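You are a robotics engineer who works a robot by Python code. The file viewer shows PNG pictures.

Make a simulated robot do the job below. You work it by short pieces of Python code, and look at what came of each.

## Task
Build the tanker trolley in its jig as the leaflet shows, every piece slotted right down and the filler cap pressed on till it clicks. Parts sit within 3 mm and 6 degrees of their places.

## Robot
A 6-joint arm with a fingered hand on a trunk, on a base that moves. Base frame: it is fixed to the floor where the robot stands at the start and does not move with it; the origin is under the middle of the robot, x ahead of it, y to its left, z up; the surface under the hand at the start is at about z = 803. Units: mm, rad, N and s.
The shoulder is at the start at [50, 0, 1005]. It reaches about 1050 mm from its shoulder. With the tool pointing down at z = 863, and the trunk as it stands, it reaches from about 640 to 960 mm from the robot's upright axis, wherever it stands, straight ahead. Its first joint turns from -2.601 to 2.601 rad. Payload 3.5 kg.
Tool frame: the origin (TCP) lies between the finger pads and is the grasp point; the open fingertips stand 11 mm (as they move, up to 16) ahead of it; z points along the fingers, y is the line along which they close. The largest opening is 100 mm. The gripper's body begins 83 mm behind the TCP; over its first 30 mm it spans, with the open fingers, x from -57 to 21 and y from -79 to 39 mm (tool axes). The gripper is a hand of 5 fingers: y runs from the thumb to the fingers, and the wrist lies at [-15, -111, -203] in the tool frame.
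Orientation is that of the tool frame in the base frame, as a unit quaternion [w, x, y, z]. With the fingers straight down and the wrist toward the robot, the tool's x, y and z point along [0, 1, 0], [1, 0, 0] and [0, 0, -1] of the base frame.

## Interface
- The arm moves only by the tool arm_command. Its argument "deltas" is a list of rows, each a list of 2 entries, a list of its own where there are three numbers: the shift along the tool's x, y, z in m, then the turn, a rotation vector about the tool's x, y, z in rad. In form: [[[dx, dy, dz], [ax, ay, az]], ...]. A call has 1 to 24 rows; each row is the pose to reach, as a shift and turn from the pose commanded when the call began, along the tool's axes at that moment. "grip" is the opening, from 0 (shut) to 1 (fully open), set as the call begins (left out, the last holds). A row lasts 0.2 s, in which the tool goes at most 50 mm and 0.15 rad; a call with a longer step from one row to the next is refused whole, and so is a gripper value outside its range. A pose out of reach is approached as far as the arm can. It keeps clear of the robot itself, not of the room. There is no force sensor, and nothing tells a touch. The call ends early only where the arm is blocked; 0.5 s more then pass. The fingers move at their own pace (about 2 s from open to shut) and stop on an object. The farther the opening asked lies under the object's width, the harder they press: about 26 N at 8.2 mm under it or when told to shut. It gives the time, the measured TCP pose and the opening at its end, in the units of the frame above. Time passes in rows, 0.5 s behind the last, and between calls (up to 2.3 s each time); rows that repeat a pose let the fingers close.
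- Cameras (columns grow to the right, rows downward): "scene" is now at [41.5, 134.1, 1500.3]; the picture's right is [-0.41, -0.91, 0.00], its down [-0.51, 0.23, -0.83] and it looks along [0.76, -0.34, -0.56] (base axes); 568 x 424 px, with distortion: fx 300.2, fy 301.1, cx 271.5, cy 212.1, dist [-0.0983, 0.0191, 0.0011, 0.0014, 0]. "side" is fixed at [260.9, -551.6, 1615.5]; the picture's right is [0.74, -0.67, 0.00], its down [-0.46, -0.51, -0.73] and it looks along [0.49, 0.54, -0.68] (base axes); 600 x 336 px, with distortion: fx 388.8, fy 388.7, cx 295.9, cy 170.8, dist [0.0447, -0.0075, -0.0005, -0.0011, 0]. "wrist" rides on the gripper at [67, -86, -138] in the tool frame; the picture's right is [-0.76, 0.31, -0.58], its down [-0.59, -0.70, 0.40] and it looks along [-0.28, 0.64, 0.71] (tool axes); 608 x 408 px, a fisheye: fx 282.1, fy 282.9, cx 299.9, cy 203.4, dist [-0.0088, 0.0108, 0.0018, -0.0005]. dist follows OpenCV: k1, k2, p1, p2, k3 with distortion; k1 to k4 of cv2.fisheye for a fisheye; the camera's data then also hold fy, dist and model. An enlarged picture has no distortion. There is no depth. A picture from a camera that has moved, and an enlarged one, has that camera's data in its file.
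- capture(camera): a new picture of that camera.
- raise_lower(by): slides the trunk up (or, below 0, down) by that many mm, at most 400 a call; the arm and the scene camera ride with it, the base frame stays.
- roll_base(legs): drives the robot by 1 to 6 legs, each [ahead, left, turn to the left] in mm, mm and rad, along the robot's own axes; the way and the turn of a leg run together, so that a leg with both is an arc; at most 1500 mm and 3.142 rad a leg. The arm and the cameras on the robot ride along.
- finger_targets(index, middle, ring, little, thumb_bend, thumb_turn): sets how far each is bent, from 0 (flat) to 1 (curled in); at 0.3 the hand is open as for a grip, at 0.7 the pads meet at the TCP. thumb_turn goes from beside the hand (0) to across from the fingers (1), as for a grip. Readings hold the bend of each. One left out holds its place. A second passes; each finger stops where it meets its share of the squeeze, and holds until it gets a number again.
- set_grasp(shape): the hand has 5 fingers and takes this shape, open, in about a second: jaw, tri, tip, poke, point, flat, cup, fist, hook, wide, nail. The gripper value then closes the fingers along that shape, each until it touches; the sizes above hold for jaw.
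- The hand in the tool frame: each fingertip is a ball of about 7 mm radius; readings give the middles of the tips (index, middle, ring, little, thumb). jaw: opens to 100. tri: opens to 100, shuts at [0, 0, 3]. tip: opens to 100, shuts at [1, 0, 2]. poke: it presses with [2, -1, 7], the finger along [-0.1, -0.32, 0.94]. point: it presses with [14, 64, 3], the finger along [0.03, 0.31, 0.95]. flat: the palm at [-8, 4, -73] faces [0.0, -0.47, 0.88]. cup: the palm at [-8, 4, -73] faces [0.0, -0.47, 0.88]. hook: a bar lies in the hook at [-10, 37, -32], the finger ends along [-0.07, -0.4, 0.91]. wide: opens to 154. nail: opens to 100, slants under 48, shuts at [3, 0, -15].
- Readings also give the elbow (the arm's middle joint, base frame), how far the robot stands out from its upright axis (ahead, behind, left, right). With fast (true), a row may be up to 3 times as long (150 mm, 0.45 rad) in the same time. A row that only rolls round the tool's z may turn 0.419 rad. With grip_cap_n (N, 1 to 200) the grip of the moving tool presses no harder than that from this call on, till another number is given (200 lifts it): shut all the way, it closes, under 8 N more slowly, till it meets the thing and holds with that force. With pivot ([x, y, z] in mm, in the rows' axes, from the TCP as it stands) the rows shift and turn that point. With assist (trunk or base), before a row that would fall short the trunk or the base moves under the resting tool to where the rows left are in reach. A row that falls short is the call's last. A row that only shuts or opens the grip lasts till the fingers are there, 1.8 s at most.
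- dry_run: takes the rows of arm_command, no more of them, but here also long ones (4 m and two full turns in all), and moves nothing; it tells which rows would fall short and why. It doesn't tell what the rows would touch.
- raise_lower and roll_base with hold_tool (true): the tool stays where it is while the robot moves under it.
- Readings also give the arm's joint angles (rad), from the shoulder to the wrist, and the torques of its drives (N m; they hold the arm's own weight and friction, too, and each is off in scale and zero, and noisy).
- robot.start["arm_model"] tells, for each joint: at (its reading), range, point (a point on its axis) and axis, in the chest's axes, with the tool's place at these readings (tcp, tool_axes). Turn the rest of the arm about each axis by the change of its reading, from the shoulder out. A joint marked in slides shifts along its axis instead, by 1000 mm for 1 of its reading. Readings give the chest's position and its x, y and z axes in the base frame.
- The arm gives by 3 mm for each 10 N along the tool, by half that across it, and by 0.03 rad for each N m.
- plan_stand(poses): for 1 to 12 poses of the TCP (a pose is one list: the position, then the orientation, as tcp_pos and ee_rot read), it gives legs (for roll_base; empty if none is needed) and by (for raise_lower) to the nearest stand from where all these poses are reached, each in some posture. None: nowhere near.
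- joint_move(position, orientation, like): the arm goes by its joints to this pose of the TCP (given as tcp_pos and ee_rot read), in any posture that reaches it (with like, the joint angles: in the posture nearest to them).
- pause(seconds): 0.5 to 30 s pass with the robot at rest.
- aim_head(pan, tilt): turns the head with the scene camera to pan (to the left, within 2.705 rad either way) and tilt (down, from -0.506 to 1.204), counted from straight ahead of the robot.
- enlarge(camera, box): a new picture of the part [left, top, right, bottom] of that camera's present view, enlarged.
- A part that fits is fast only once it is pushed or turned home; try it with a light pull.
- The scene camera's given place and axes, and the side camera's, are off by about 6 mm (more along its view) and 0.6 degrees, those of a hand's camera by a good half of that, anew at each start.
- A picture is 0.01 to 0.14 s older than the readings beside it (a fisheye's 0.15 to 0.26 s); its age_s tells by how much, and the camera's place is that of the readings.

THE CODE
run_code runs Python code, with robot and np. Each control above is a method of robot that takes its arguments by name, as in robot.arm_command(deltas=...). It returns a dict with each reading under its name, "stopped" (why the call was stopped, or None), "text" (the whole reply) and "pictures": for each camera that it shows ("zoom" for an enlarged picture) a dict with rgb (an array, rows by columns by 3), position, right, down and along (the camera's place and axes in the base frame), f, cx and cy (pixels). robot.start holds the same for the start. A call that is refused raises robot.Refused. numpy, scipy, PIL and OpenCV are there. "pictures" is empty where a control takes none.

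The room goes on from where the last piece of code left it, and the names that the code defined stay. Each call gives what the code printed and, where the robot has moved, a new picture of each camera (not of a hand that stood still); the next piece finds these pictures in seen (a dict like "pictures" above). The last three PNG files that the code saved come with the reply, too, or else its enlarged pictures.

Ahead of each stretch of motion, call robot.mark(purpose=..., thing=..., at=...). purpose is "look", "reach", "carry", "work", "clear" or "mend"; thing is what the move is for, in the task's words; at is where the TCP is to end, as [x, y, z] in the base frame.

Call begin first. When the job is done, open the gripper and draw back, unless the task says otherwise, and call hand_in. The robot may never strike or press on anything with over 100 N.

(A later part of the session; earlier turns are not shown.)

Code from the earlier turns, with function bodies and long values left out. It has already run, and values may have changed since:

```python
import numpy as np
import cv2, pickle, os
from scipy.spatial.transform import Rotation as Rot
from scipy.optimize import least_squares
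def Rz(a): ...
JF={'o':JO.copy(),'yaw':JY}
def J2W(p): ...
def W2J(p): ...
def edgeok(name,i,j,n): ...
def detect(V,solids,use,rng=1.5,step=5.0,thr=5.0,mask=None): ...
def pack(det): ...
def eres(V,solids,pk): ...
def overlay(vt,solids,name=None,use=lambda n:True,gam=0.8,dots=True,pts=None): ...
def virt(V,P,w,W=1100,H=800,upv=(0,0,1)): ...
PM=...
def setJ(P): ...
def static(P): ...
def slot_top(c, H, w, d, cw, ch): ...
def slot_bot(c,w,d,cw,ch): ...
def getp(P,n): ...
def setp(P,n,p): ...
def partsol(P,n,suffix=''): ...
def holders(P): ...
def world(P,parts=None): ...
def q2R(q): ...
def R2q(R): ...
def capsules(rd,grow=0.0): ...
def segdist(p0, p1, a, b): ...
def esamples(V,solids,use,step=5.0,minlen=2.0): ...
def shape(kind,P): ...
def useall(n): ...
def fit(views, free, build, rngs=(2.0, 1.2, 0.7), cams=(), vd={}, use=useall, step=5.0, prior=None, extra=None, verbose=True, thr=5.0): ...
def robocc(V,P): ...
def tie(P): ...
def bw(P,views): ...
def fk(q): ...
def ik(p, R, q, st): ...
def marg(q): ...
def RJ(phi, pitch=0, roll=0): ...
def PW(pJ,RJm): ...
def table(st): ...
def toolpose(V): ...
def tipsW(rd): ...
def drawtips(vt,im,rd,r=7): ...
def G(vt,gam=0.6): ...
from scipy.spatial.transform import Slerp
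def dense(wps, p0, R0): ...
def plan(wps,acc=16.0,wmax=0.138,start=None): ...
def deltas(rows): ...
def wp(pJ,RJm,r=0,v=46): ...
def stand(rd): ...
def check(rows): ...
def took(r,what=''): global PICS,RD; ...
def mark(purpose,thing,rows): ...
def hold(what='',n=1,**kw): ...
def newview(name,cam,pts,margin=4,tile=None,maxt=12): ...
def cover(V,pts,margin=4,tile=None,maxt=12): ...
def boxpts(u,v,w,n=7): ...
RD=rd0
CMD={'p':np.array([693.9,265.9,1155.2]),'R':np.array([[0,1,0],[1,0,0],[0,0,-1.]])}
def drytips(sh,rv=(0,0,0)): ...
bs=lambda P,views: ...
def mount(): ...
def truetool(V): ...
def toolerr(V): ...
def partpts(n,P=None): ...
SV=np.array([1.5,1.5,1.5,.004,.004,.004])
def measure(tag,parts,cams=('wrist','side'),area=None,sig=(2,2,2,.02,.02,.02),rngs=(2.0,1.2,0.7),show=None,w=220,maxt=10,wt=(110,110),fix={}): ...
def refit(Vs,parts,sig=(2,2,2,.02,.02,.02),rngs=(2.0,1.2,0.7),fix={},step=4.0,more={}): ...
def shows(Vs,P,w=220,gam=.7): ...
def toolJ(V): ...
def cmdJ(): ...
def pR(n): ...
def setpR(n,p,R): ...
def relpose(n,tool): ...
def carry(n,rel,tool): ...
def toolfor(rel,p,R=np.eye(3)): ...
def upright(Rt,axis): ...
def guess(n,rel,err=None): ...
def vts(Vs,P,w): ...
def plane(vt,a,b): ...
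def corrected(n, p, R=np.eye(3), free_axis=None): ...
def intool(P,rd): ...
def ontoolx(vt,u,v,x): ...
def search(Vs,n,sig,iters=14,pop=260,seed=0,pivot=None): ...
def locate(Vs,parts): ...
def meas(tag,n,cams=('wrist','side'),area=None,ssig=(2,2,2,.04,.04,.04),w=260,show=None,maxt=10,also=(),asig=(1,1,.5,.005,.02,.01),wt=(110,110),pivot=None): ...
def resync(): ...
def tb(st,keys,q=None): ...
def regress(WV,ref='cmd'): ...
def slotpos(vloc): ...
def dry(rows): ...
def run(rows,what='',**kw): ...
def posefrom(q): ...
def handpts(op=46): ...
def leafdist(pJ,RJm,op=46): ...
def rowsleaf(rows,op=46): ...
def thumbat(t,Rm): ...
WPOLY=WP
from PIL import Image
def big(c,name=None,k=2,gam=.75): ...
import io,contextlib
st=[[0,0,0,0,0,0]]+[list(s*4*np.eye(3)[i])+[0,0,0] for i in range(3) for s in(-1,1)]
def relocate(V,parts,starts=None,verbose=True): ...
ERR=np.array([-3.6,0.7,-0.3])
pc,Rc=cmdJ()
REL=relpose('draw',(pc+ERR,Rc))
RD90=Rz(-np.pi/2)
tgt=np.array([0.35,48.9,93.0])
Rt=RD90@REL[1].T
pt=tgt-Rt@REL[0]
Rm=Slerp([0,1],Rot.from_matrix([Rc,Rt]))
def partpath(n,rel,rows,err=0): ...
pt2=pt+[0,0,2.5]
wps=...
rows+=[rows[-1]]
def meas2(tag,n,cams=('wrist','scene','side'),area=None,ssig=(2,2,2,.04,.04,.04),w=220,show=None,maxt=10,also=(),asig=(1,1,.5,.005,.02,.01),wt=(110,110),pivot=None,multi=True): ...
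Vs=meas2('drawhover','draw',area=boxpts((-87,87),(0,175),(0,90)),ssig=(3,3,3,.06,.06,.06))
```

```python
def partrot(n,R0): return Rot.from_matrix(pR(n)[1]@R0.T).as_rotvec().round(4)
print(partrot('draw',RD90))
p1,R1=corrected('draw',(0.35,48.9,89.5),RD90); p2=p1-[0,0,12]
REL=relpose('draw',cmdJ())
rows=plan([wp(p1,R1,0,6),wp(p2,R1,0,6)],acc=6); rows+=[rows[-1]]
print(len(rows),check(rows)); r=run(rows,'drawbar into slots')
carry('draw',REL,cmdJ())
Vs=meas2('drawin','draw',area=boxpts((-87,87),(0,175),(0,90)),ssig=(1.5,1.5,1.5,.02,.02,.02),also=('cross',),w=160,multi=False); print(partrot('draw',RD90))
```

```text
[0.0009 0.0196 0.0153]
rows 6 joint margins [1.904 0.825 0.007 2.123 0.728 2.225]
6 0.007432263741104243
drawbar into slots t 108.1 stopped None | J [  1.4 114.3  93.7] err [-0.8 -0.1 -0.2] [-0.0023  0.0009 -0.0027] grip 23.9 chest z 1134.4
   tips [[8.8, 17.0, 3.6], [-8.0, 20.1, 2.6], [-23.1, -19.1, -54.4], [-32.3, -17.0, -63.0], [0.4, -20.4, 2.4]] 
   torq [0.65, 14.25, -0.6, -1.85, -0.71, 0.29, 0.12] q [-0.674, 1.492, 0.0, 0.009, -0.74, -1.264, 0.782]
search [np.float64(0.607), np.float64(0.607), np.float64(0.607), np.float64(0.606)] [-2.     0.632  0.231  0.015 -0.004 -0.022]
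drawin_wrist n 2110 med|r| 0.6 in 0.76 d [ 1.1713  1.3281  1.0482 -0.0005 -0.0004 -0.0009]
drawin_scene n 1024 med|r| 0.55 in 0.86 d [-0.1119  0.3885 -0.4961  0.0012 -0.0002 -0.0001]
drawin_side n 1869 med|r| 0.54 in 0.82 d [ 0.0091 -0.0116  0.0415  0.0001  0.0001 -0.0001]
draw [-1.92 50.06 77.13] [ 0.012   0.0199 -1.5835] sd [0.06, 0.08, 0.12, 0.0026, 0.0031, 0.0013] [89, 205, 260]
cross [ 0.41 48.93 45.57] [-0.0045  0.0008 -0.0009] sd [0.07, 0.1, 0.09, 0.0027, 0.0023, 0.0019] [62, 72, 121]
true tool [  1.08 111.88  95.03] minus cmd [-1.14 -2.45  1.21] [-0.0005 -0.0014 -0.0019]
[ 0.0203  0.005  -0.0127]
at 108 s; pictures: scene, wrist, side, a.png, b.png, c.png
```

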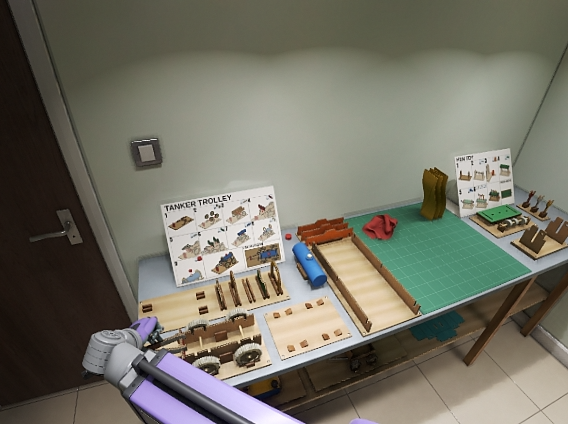

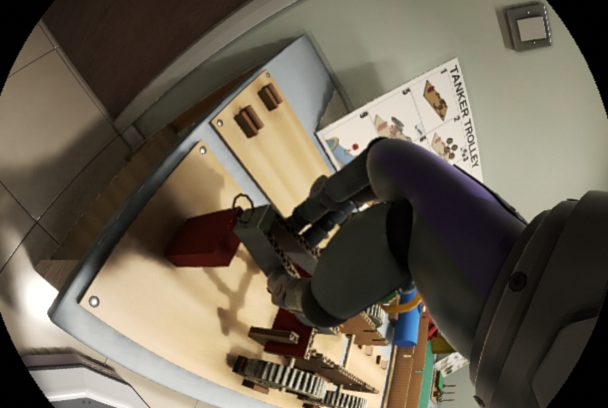

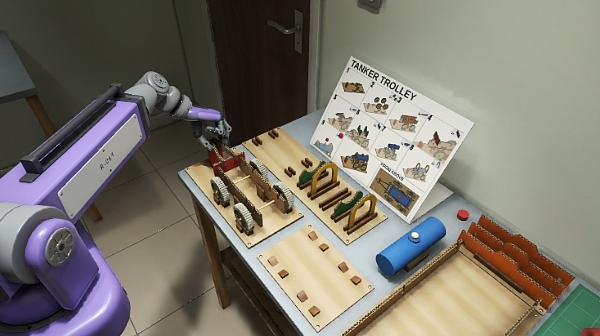

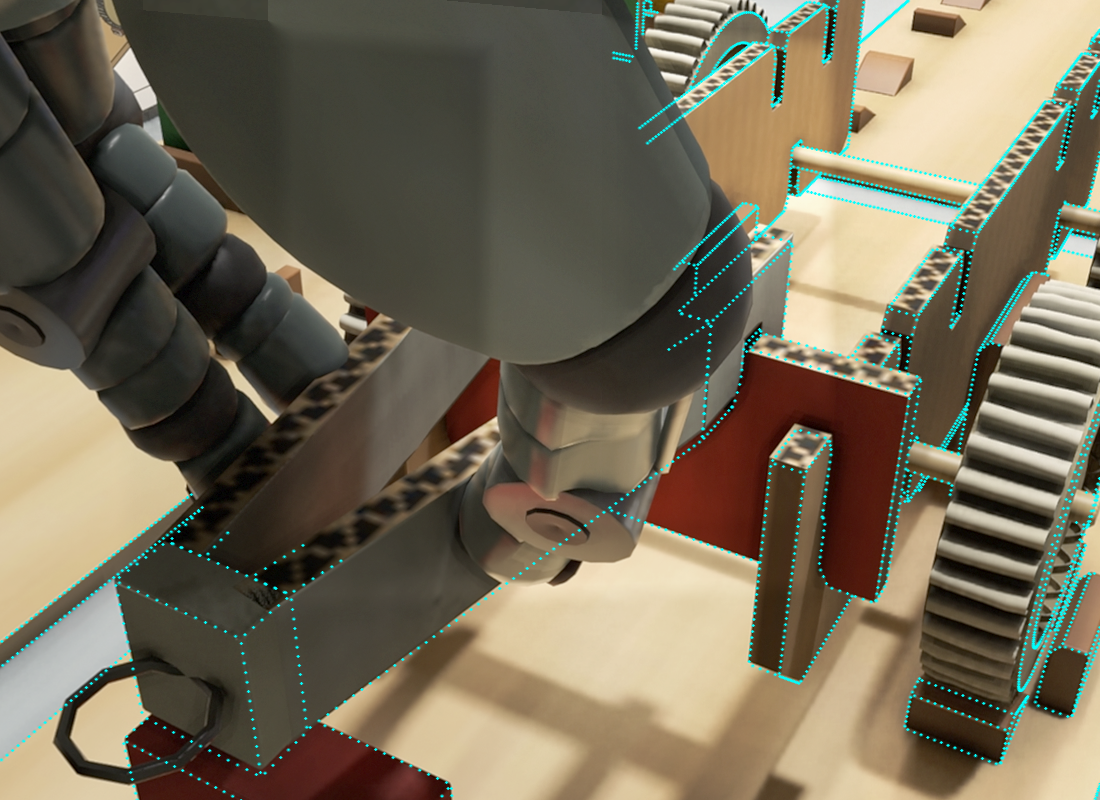

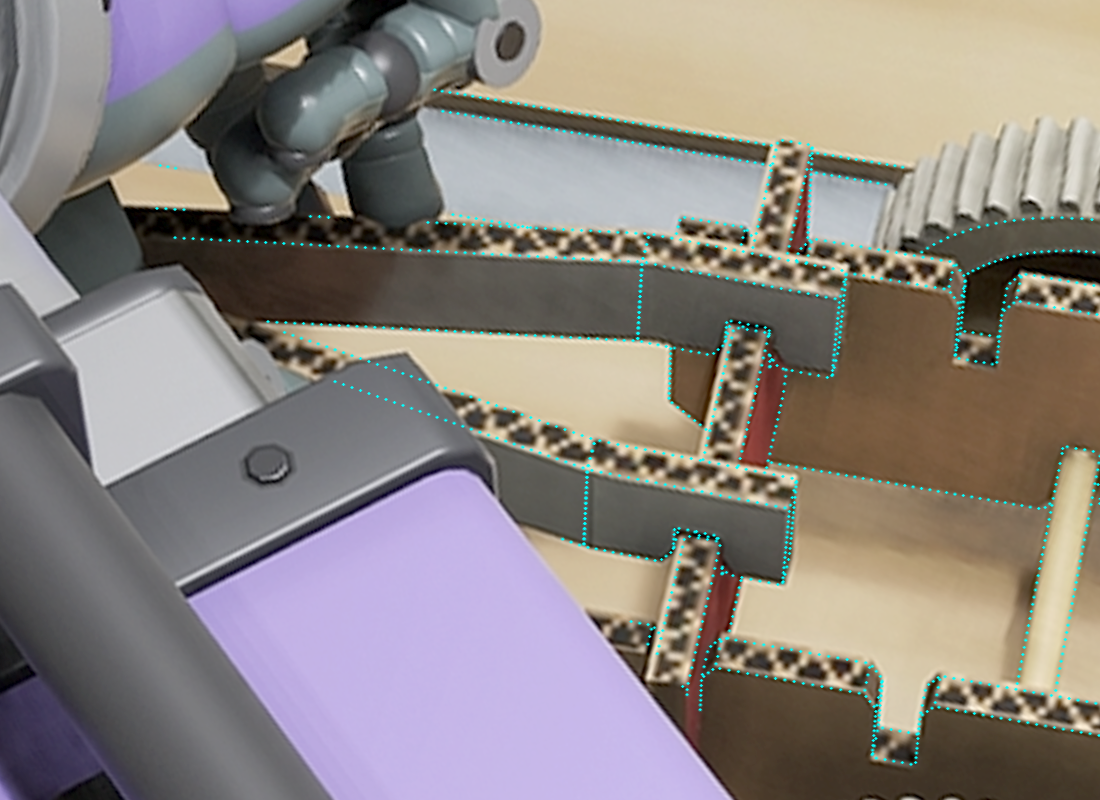

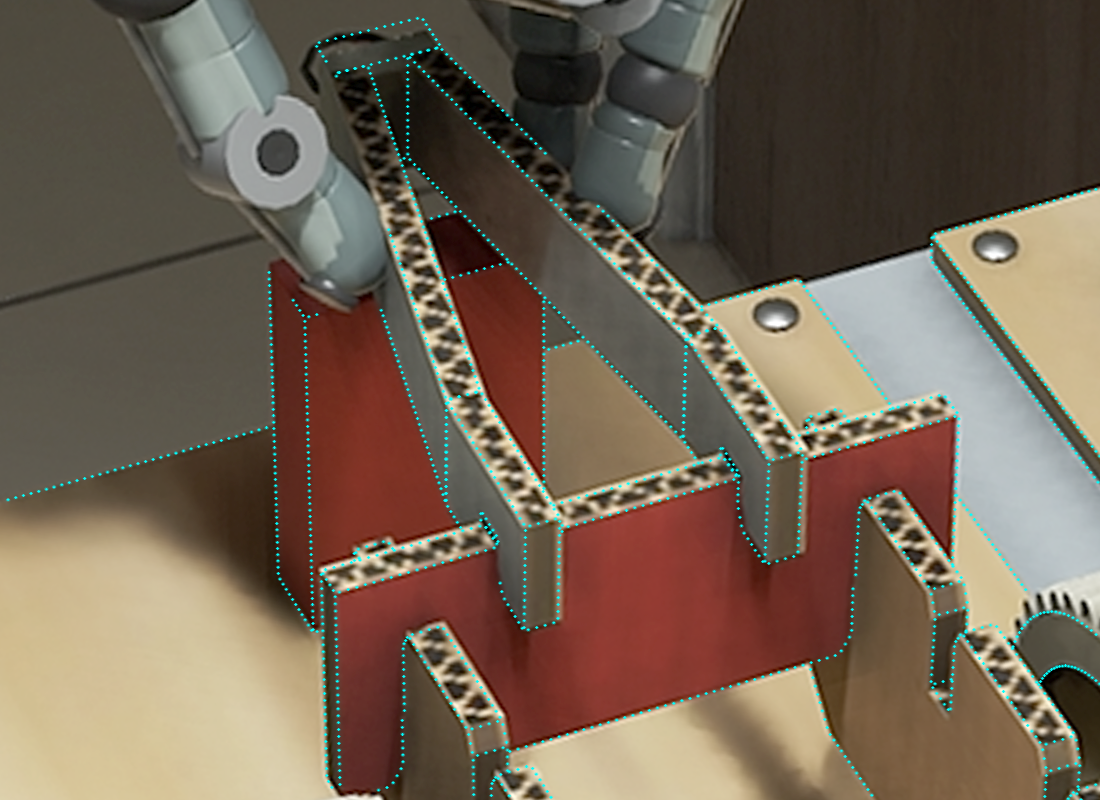

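```python
Rn=Rot.from_rotvec([0.008,0,0]).as_matrix()@RD90
p1,R1=corrected('draw',(0.5,49.0,76.6),Rn); p2=p1-[0,0,13.2]
REL=relpose('draw',cmdJ())
rows=plan([wp(p1,R1,0,4),wp(p2,R1,0,4.5)],acc=5); rows+=[rows[-1]]
print(len(rows),check(rows)); r=run(rows,'drawbar down')
carry('draw',REL,cmdJ())
Vs=meas2('drawseat','draw',area=boxpts((-87,87),(0,175),(0,90)),ssig=(1.5,1.5,2.5,.03,.03,.03),also=('cross',),w=160,multi=False); print(partrot('draw',RD90))
```

```text
rows 6 joint margins [1.903 0.794 0.01  2.106 0.753 2.214]
6 0.009991640080748989
drawbar down t 109.4 stopped None | J [  3.9 114.3  79.9] err [0.2 0.7 0.5] [-0.0013 -0.0005 -0.0015] grip 23.9 chest z 1134.6
   tips [[8.8, 17.0, 3.6], [-8.0, 20.1, 2.6], [-23.1, -19.1, -54.4], [-32.3, -17.0, -63.0], [0.4, -20.4, 2.4]] 
   torq [0.77, 11.88, -0.66, -2.11, -0.19, 0.1, 0.1] q [-0.674, 1.461, 0.0, 0.01, -0.757, -1.237, 0.792]
search [np.float64(0.601), np.float64(0.601), np.float64(0.6), np.float64(0.6)] [ 0.577  0.037  0.778 -0.003 -0.014 -0.013]
drawseat_wrist n 1783 med|r| 0.67 in 0.73 d [ 1.8059  2.0627  1.1122  0.0006  0.0009 -0.0012]
drawseat_scene n 1106 med|r| 0.55 in 0.85 d [ 0.4312  0.7894 -0.5674  0.0008  0.0002 -0.0001]
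drawseat_side n 1816 med|r| 0.63 in 0.82 d [ 0.005  -0.0262  0.0327  0.0001  0.0001  0.    ]
draw [ 0.91 48.98 64.28] [ 0.0103 -0.0128 -1.5817] sd [0.08, 0.09, 0.14, 0.0026, 0.003, 0.0014] [73, 200, 234]
cross [ 0.98 48.87 45.34] [-0.0038  0.0029 -0.0039] sd [0.08, 0.1, 0.09, 0.0027, 0.0024, 0.0018] [63, 96, 135]
true tool [  3.13 111.65  81.39] minus cmd [-0.6  -1.86  2.08] [-0.0012 -0.0019 -0.0013]
[-0.0016 -0.0147 -0.0109]
at 109 s; pictures: scene, wrist, side, a.png, b.png, c.png
```

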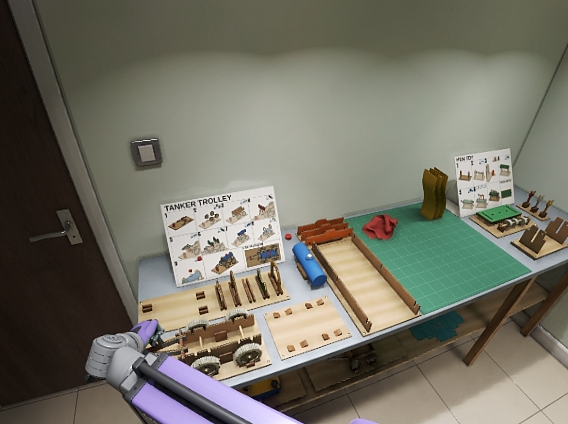

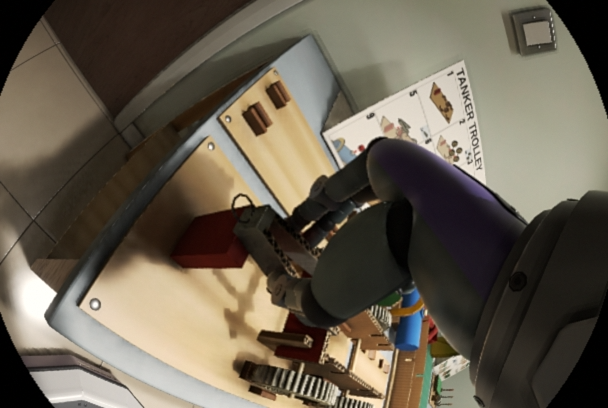

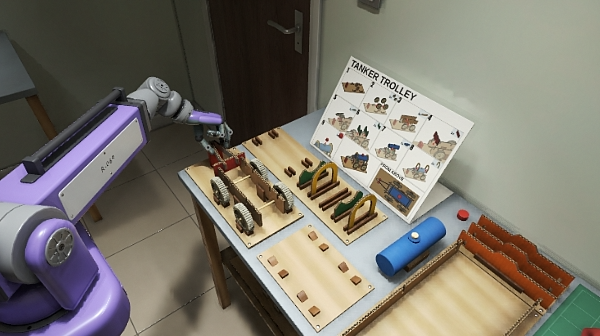

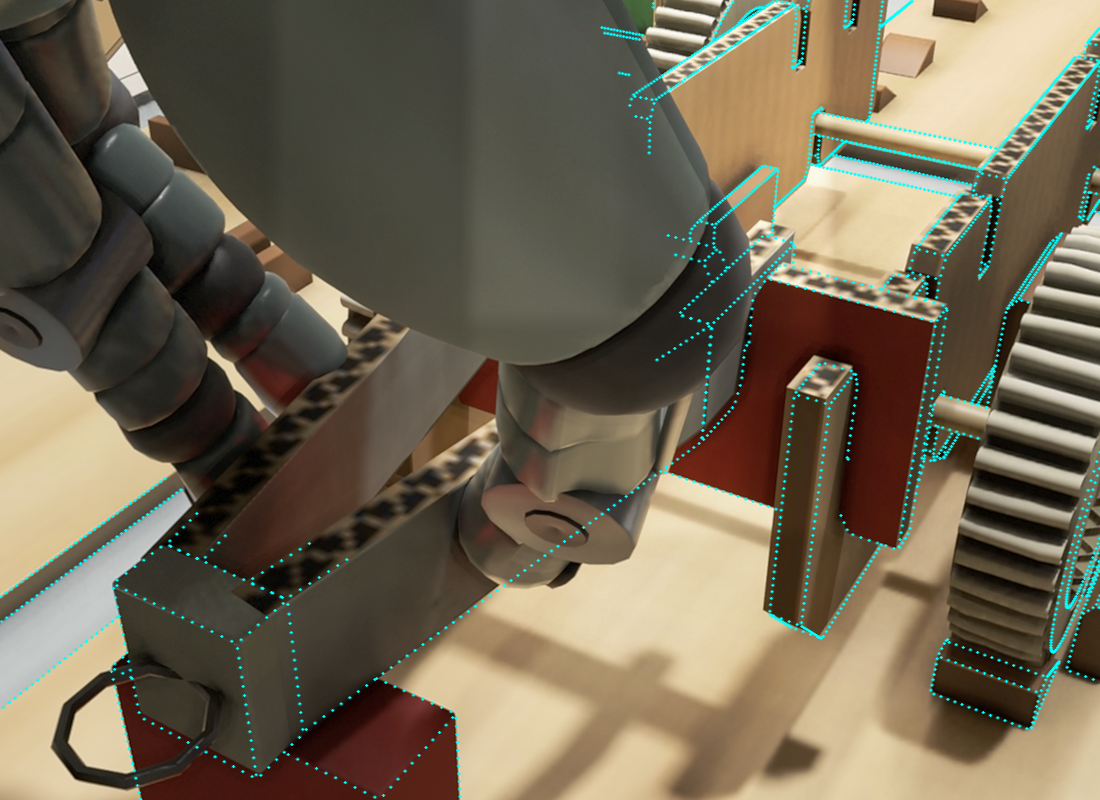

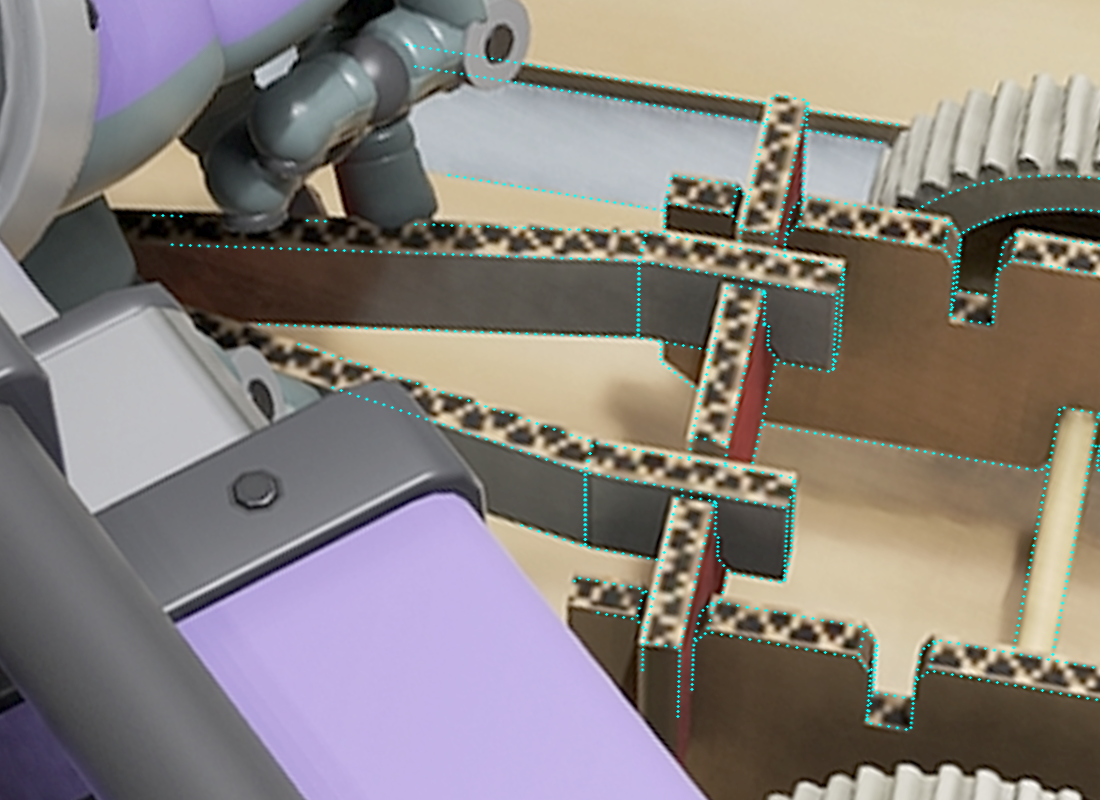

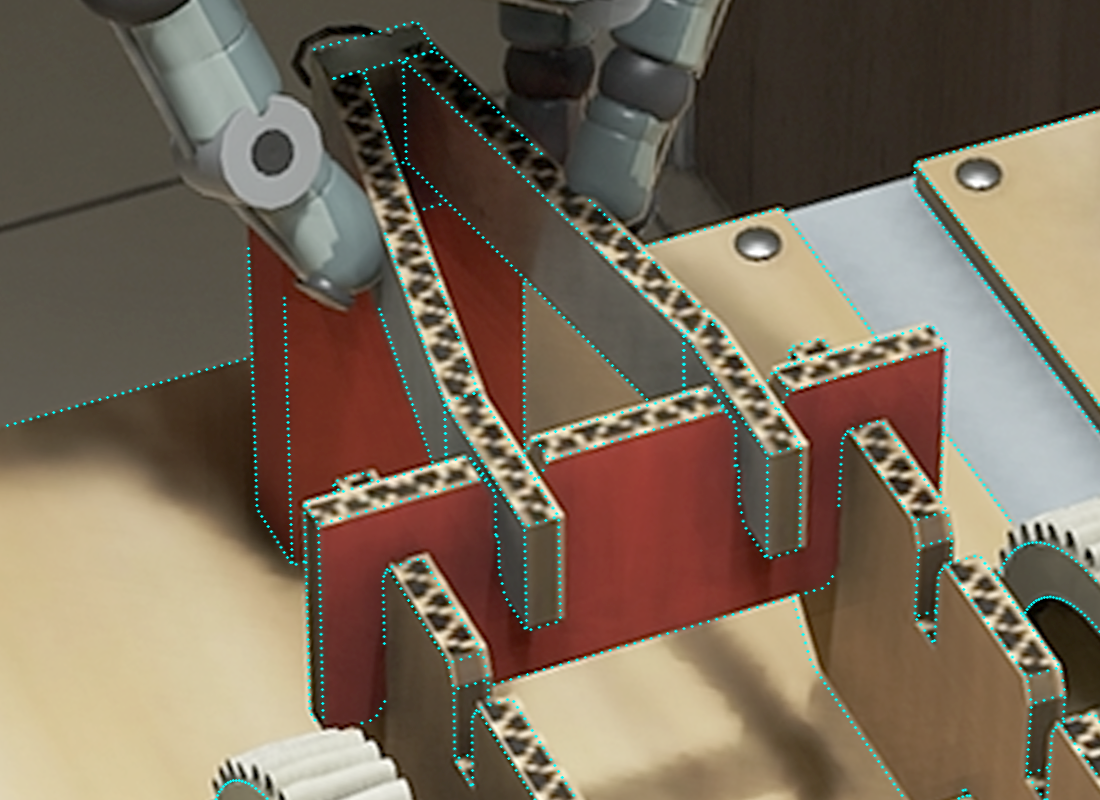

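```python
print(RJ(-90,0,7).round(3))
Rs_=RJ(-90,0,7) if RJ(-90,0,7)[1,2]<0 else RJ(-90,0,-7); print(Rs_.round(3))
ST=(128,1,0,1134)
print(tb(ST,[('s1',(197,-87,26),-90,0),('s2',(197,-236,26),-90,0),('p1',(9,-18,74),-90,0),('p2',(9,-101,74),-90,0),('p2h',(9,-101,140),-90,0),('p1h',(9,-18,140),-90,0)]))
print(tb(ST,[('s1',(197,-87,26),-90,8),('s2',(197,-236,26),-90,8),('p1',(9,-18,74),-90,8),('p2',(9,-101,74),-90,8),('p2h',(9,-101,140),-90,8),('p1h',(9,-18,140),-90,8)]))
for p in [(197,-87,26),(197,-236,26),(9,-18,74),(9,-101,74),(9,-101,140)]:
    q=ik(*PW(p,RJ(-45)),np.array(RD['joint angles']),ST); q=ik(*PW(p,Rs_),q,ST); print(p,marg(q).round(3))
P,rr=handpts(19); print(np.c_[P,rr].round(0)[:60].tolist())
```

```text
[[ 1.     0.    -0.   ]
 [ 0.    -0.993  0.122]
 [ 0.    -0.122 -0.993]]
[[ 1.     0.     0.   ]
 [ 0.    -0.993 -0.122]
 [ 0.     0.122 -0.993]]
[('s1', np.float64(0.77), 126, np.float64(0.39)), ('s2', np.float64(0.76), 150, np.float64(0.52)), ('p1', np.float64(0.82), 52, np.float64(0.22)), ('p2', np.float64(0.81), 18, np.float64(0.31)), ('p2h', np.float64(0.8), 16, np.float64(0.2)), ('p1h', np.float64(0.8), 50, np.float64(0.12))]
[('s1', np.float64(0.76), 152, np.float64(0.49)), ('s2', np.float64(0.75), 154, np.float64(0.64)), ('p1', np.float64(0.81), 28, np.float64(0.31)), ('p2', np.float64(0.8), -8, np.float64(0.41)), ('p2h', np.float64(0.81), -11, np.float64(0.3)), ('p1h', np.float64(0.81), 25, np.float64(0.21))]
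(197, -87, 26) [2.339 0.748 9.    0.117 2.134 0.343 1.099]
(197, -236, 26) [2.558 0.741 9.    0.146 2.095 0.495 1.252]
(9, -18, 74) [2.111 0.792 9.    0.065 2.192 0.163 0.952]
(9, -101, 74) [2.253 0.784 9.    0.028 2.151 0.259 1.058]
(9, -101, 140) [2.253 0.831 9.    0.024 2.132 0.161 1.147]
[[0.0, -18.0, 2.0, 8.0], [0.0, -21.0, -2.0, 8.0], [0.0, -24.0, -6.0, 8.0], [0.0, -27.0, -11.0, 9.0], [0.0, -30.0, -16.0, 9.0], [0.0, -33.0, -20.0, 10.0], [0.0, -33.0, -20.0, 9.0], [0.0, -35.0, -26.0, 10.0], [0.0, -37.0, -32.0, 10.0], [0.0, -39.0, -37.0, 11.0], [0.0, -41.0, -43.0, 11.0], [0.0, -43.0, -49.0, 12.0], [0.0, -43.0, -49.0, 13.0], [0.0, -45.0, -60.0, 14.0], [0.0, -47.0, -70.0, 15.0], [0.0, -50.0, -81.0, 16.0], [0.0, -52.0, -91.0, 17.0], [0.0, -54.0, -102.0, 18.0], [8.0, 16.0, 4.0, 7.0], [8.0, 18.0, -4.0, 8.0], [8.0, 20.0, -12.0, 8.0], [8.0, 22.0, -20.0, 8.0], [8.0, 23.0, -28.0, 9.0], [8.0, 25.0, -36.0, 10.0], [8.0, 25.0, -36.0, 10.0], [9.0, 26.0, -45.0, 10.0], [9.0, 27.0, -55.0, 10.0], [9.0, 27.0, -64.0, 10.0], [9.0, 28.0, -74.0, 10.0], [9.0, 29.0, -83.0, 10.0], [-9.0, 16.0, 4.0, 7.0], [-9.0, 21.0, -5.0, 8.0], [-9.0, 26.0, -13.0, 8.0], [-9.0, 31.0, -21.0, 8.0], [-9.0, 36.0, -29.0, 9.0], [-9.0, 41.0, -37.0, 10.0], [-9.0, 41.0, -37.0, 10.0], [-9.0, 39.0, -45.0, 10.0], [-9.0, 37.0, -53.0, 10.0], [-9.0, 35.0, -62.0, 10.0], [-9.0, 33.0, -70.0, 10.0], [-9.0, 31.0, -78.0, 10.0], [-26.0, 15.0, -28.0, 11.0], [-25.0, -2.0, -33.0, 11.0], [-24.0, -17.0, -41.0, 11.0], [-44.0, 8.0, -46.0, 11.0], [-38.0, -6.0, -48.0, 11.0], [-27.0, 25.0, -75.0, 11.0], [-45.0, 13.0, -72.0, 11.0], [-47.0, -10.0, -90.0, 11.0], [-45.0, -35.0, -112.0, 11.0], [10.0, 0.0, -100.0, 11.0], [10.0, -30.0, -118.0, 11.0], [21.0, -60.0, -135.0, 3.0], [18.0, -71.0, -127.0, 3.0], [10.0, -80.0, -120.0, 3.0], [-1.0, -87.0, -115.0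, 3.0], [-15.0, -89.0, -113.0, 3.0], [-29.0, -87.0, -115.0, 3.0], [-40.0, -80.0, -120.0, 3.0]]
at 109 s; pictures: none, as the robot has not moved
```

```python
pc,Rc=cmdJ(); Rs1=RJ(-90,4,-7); Rm=Slerp([0,1],Rot.from_matrix([Rc,Rs1]))
hov=np.array([198.5,-84,95])
wps=[wp(pc+[0,0,40],Rc,18,25),wp((130,10,135),Rm(0.62).as_matrix(),60,46),wp(hov,Rs1,0,35)]
rows=plan(wps,acc=14); rows=[(CMD['p'].copy(),CMD['R'].copy())]+rows+[rows[-1]]
print(len(rows),check(rows),dry(rows))
for p,R in rows: print(W2J(p).round(0),end=' ')
mark('clear','drawbar',J2W(pc+[0,0,40]))
r=run(rows[:1],'release',grip=0.42)
big('wrist')
```

```text
rows 18 joint margins [1.903 0.793 0.009 2.025 0.318 1.114]
18 0.009016431645192906 every row is in reach
[  4. 114.  79.] [  4. 114.  86.] [  4. 113. 107.] [ 13. 106. 120.] [ 28.  93. 122.] [ 46.  79. 125.] [ 63.  65. 127.] [ 80.  51. 129.] [ 97.  37. 130.] [112.  23. 130.] [127.   8. 129.] [146. -14. 124.] [163. -35. 116.] [178. -55. 107.] [189. -71. 100.] [196. -81.  96.] [199. -84.  95.] [199. -84.  95.] release t 111.2 stopped None | J [  4.4 113.5  79.2] err [ 0.6 -0.  -0.2] [-0.0013 -0.0005 -0.0015] grip 41.1 chest z 1134.5
   tips [[9.0, 28.1, 3.4], [-8.0, 27.9, 4.1], [-23.7, -17.2, -42.1], [-33.5, -16.6, -50.8], [-0.1, -28.5, 2.6]] 
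   torq [0.22, 14.46, -0.57, -2.14, -0.69, 0.21, 0.06] q [-0.674, 1.459, 0.0, 0.01, -0.757, -1.236, 0.792]
at 111 s; pictures: scene, wrist, side, wrist.png
```

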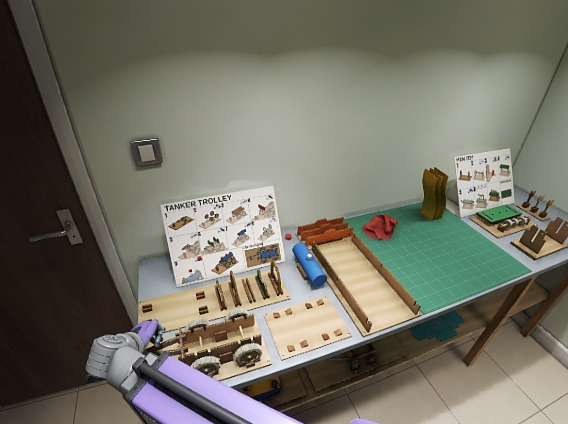

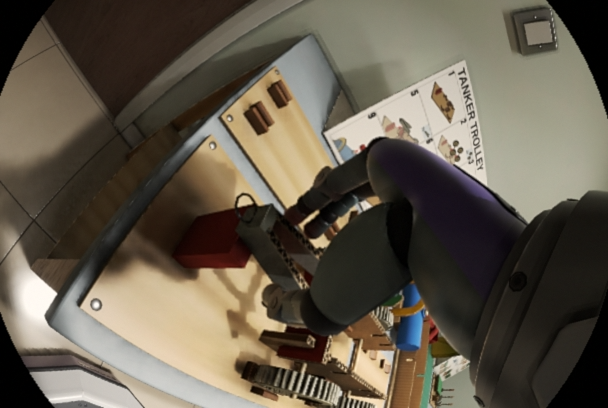

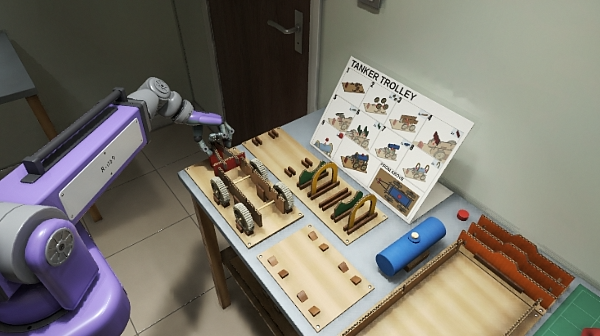

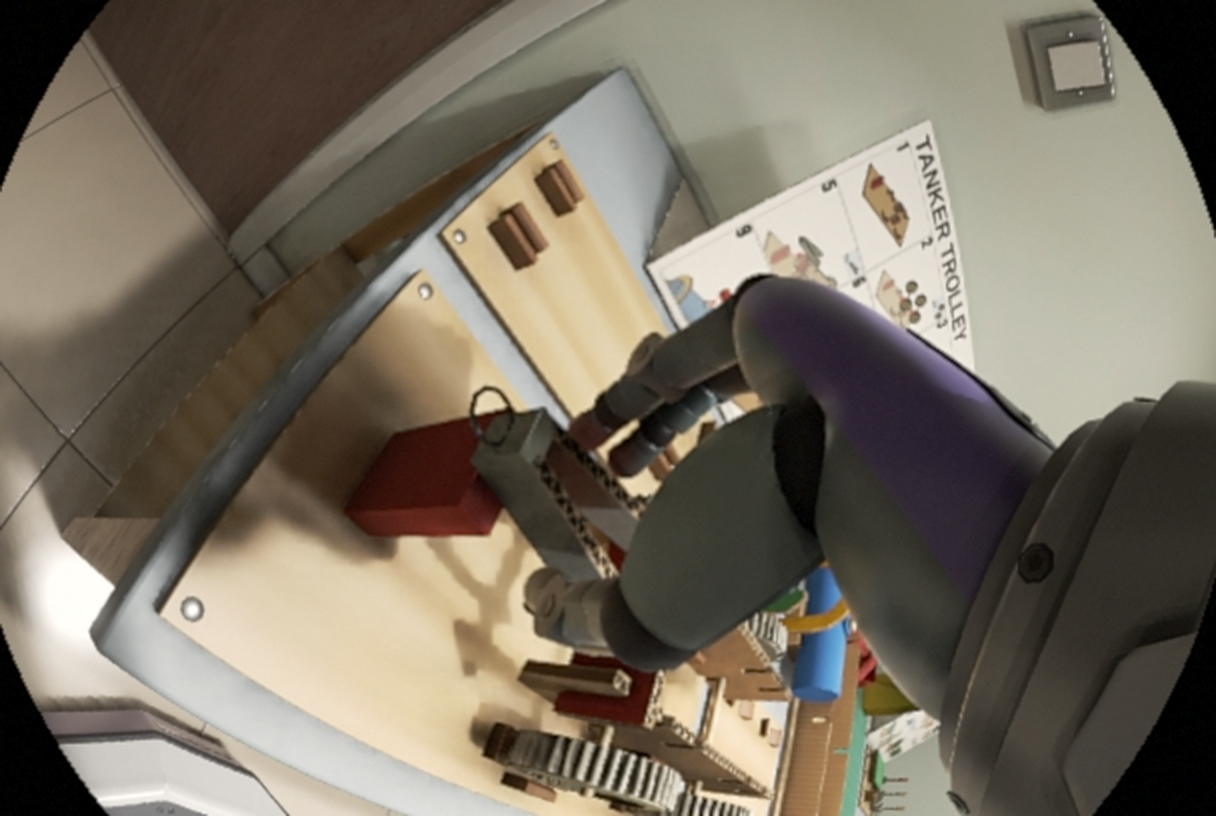

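```python
rows=rows[1:]
mark('reach','green saddle',J2W(np.array([198,-86,28.])))
r=run(rows,'to saddle 1')
WP0=WPOLY
Vs=meas2('sad1hover','sad1',area=boxpts((110,265),(-200,20),(0,100)),ssig=(1,1,.5,.02,.005,.01),also=('hoop1',),w=260,show=J2W(np.array([189,-105,70.])))
V2=meas2('drawcheck','draw',cams=('scene','side'),area=boxpts((-87,87),(0,175),(0,90)),ssig=None,also=('cross',),w=160); print(partrot('draw',RD90))
shows(Vs,J2W(np.array([189,-105,80.])),260)
```

```text
to saddle 1 t 114.7 stopped None | J [198.5 -85.3  94.8] err [ 0.  -1.3 -0.2] [-0.0032  0.0005 -0.0014] grip 41.1 chest z 1134.9
   tips [[9.0, 28.1, 3.4], [-8.0, 27.9, 4.1], [-24.0, -17.6, -41.0], [-33.5, -15.7, -49.2], [-0.1, -28.5, 2.6]] 
   torq [0.07, 18.73, -0.5, -1.56, -0.73, -0.31, 0.08] q [-0.234, 1.508, 0.0, 0.195, -0.75, -1.695, 1.892]
search [np.float64(0.647), np.float64(0.646), np.float64(0.646), np.float64(0.646)] [-0.355 -0.431  0.286 -0.012 -0.     0.004]
sad1hover_wrist n 1657 med|r| 0.64 in 0.73 d [ 3.7159  4.3926 -1.5162 -0.0136  0.0038  0.0189]
sad1hover_scene n 1024 med|r| 0.37 in 0.88 d [ 0.2168  0.753  -1.0215  0.0006  0.      0.0001]
sad1hover_side n 2339 med|r| 0.42 in 0.86 d [ 0.0464 -0.0433 -0.0278  0.     -0.      0.0002]
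sad1 [188.2  -90.03  -2.37] [-0.0151  0.0047  0.0089] sd [0.1, 0.22, 0.1, 0.0049, 0.0023, 0.0021] [80, 0, 113]
hoop1 [ 188.59 -138.63   -3.02] [-0.001   0.0007 -0.0021] sd [0.11, 0.1, 0.09, 0.0014, 0.0026, 0.0012] [101, 174, 221]
true tool [194.67 -81.83  95.86] minus cmd [-3.83  2.17  0.86] [-0.0066  0.0077  0.021 ]
drawcheck_scene n 1216 med|r| 0.4 in 0.86 d [ 0.0308  0.9918 -0.017   0.0008  0.0001 -0.0002]
drawcheck_side n 1772 med|r| 0.64 in 0.81 d [-0.0149 -0.0184  0.0339  0.0001  0.0001  0.    ]
draw [ 1.16 48.96 64.81] [ 0.0113 -0.0096 -1.5705] sd [0.11, 0.11, 0.18, 0.0036, 0.004, 0.0022] [296, 212]
cross [ 1.27 48.96 45.57] [ 0.0013 -0.001  -0.0015] sd [0.12, 0.12, 0.13, 0.0028, 0.0032, 0.0019] [112, 135]
[ 0.0011 -0.0133  0.0003]
at 115 s; pictures: scene, wrist, side, a.png, b.png, c.png
```

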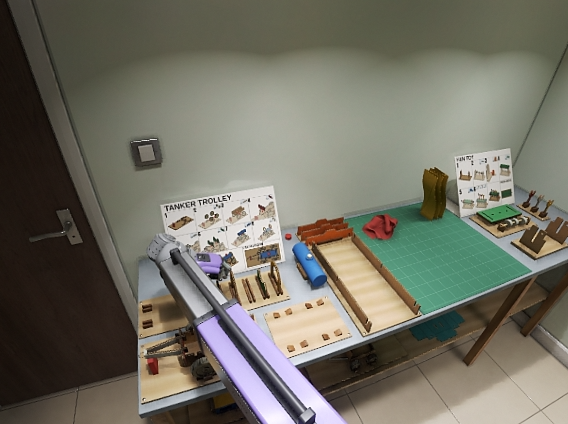

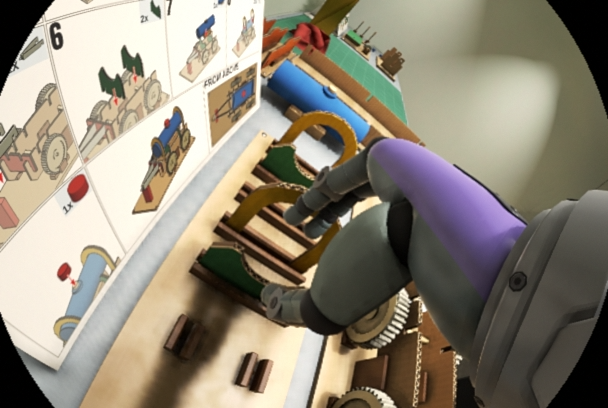

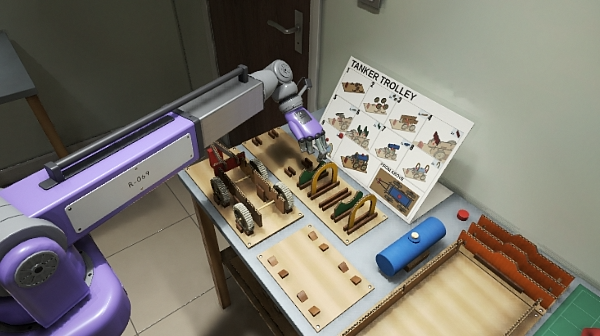

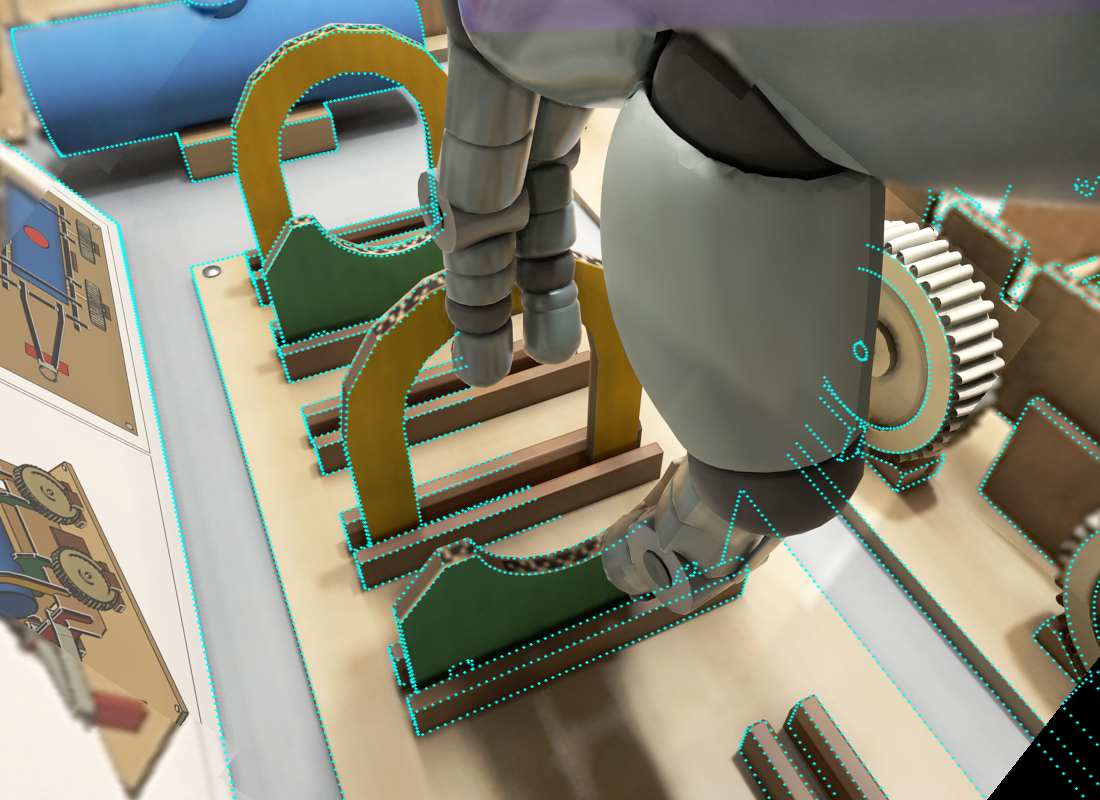

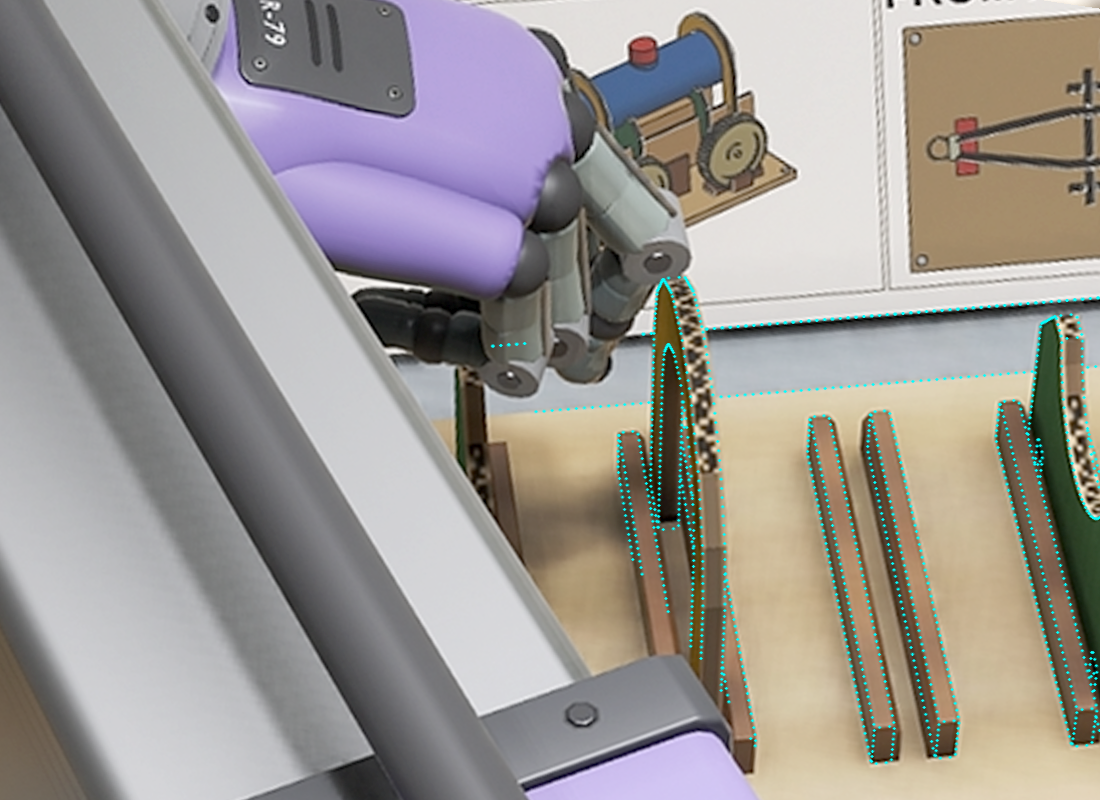

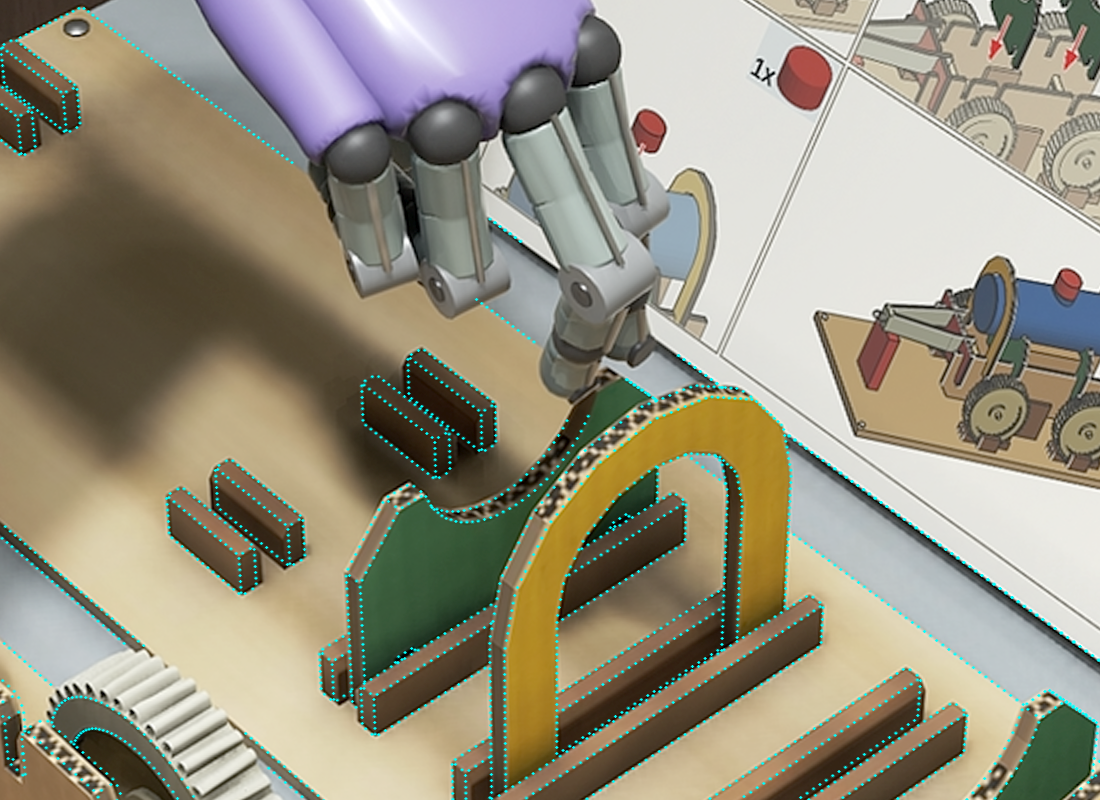

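```python
def tri2(vts,pix):
    A=np.zeros((3,3)); b=np.zeros(3); L=[]
    for vt,(x,y) in zip(vts,pix):
        o=vt.V.pose()[0]
        # find the ray by inverting proj numerically
        P0=CTR
        def f(a): 
            return vt.proj(P0+vt.V.pose()[1][0]*a[0]+vt.V.pose()[1][1]*a[1])-np.array([x,y])
        a=least_squares(f,[0,0]).x; P=P0+vt.V.pose()[1][0]*a[0]+vt.V.pose()[1][1]*a[1]; d=(P-o)/np.linalg.norm(P-o)
        M=np.eye(3)-np.outer(d,d); A+=M; b+=M@o; L.append((o,M))
    X=np.linalg.solve(A,b); return W2J(X),[round(float(np.linalg.norm(M@(X-o))),2) for o,M in L]
CTR=J2W(np.array([189,-105,80.])); vts_=[virt(V,CTR,260) for V in Vs]
pt_,Rt_=toolJ(Vs[0]); pc,Rc=cmdJ()
for nm,px in [('midPIP',[(657,262),(585,293)]),('ringPIP',[(565,348),(437,294)]),('litPIP',[(508,377),(346,267)])]:
    X,e=tri2(vts_[1:],px); print(nm,X.round(1),e,'true tool',((X-pt_)@Rt_).round(1))
for vt,nm in zip(vts_,'abc'):
    overlay(vt,world(PM),nm+'.png',use=useall,gam=.7); im=np.array(Image.open(nm+'.png').convert('RGB'))
    pos,_=vt.V.pose()
    for (p,R),col in (((pt_,Rt_),(0,255,0)),((pc,Rc),(255,0,0))):
        for t in RD['fingertips']:
            P=J2W(p+R@np.array(t)); q=vt.proj(P); rr=7*vt.f/np.linalg.norm(P-pos); cv2.circle(im,(int(q[0]*16),int(q[1]*16)),int(rr*16),col,1,cv2.LINE_AA,4)
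    Image.fromarray(im).save(nm+'.png')
```

```text
midPIP [ 178.8 -128.3  133.6] [0.16, 0.16] true tool [-14.5  50.7 -32.5]
ringPIP [ 155.4 -104.8  132. ] [0.16, 0.16] true tool [-37.5  26.9 -35.4]
litPIP [140.9 -90.6 139.3] [0.27, 0.27] true tool [-51.2  13.6 -45.3]
at 115 s; pictures: a.png, b.png, c.png
```

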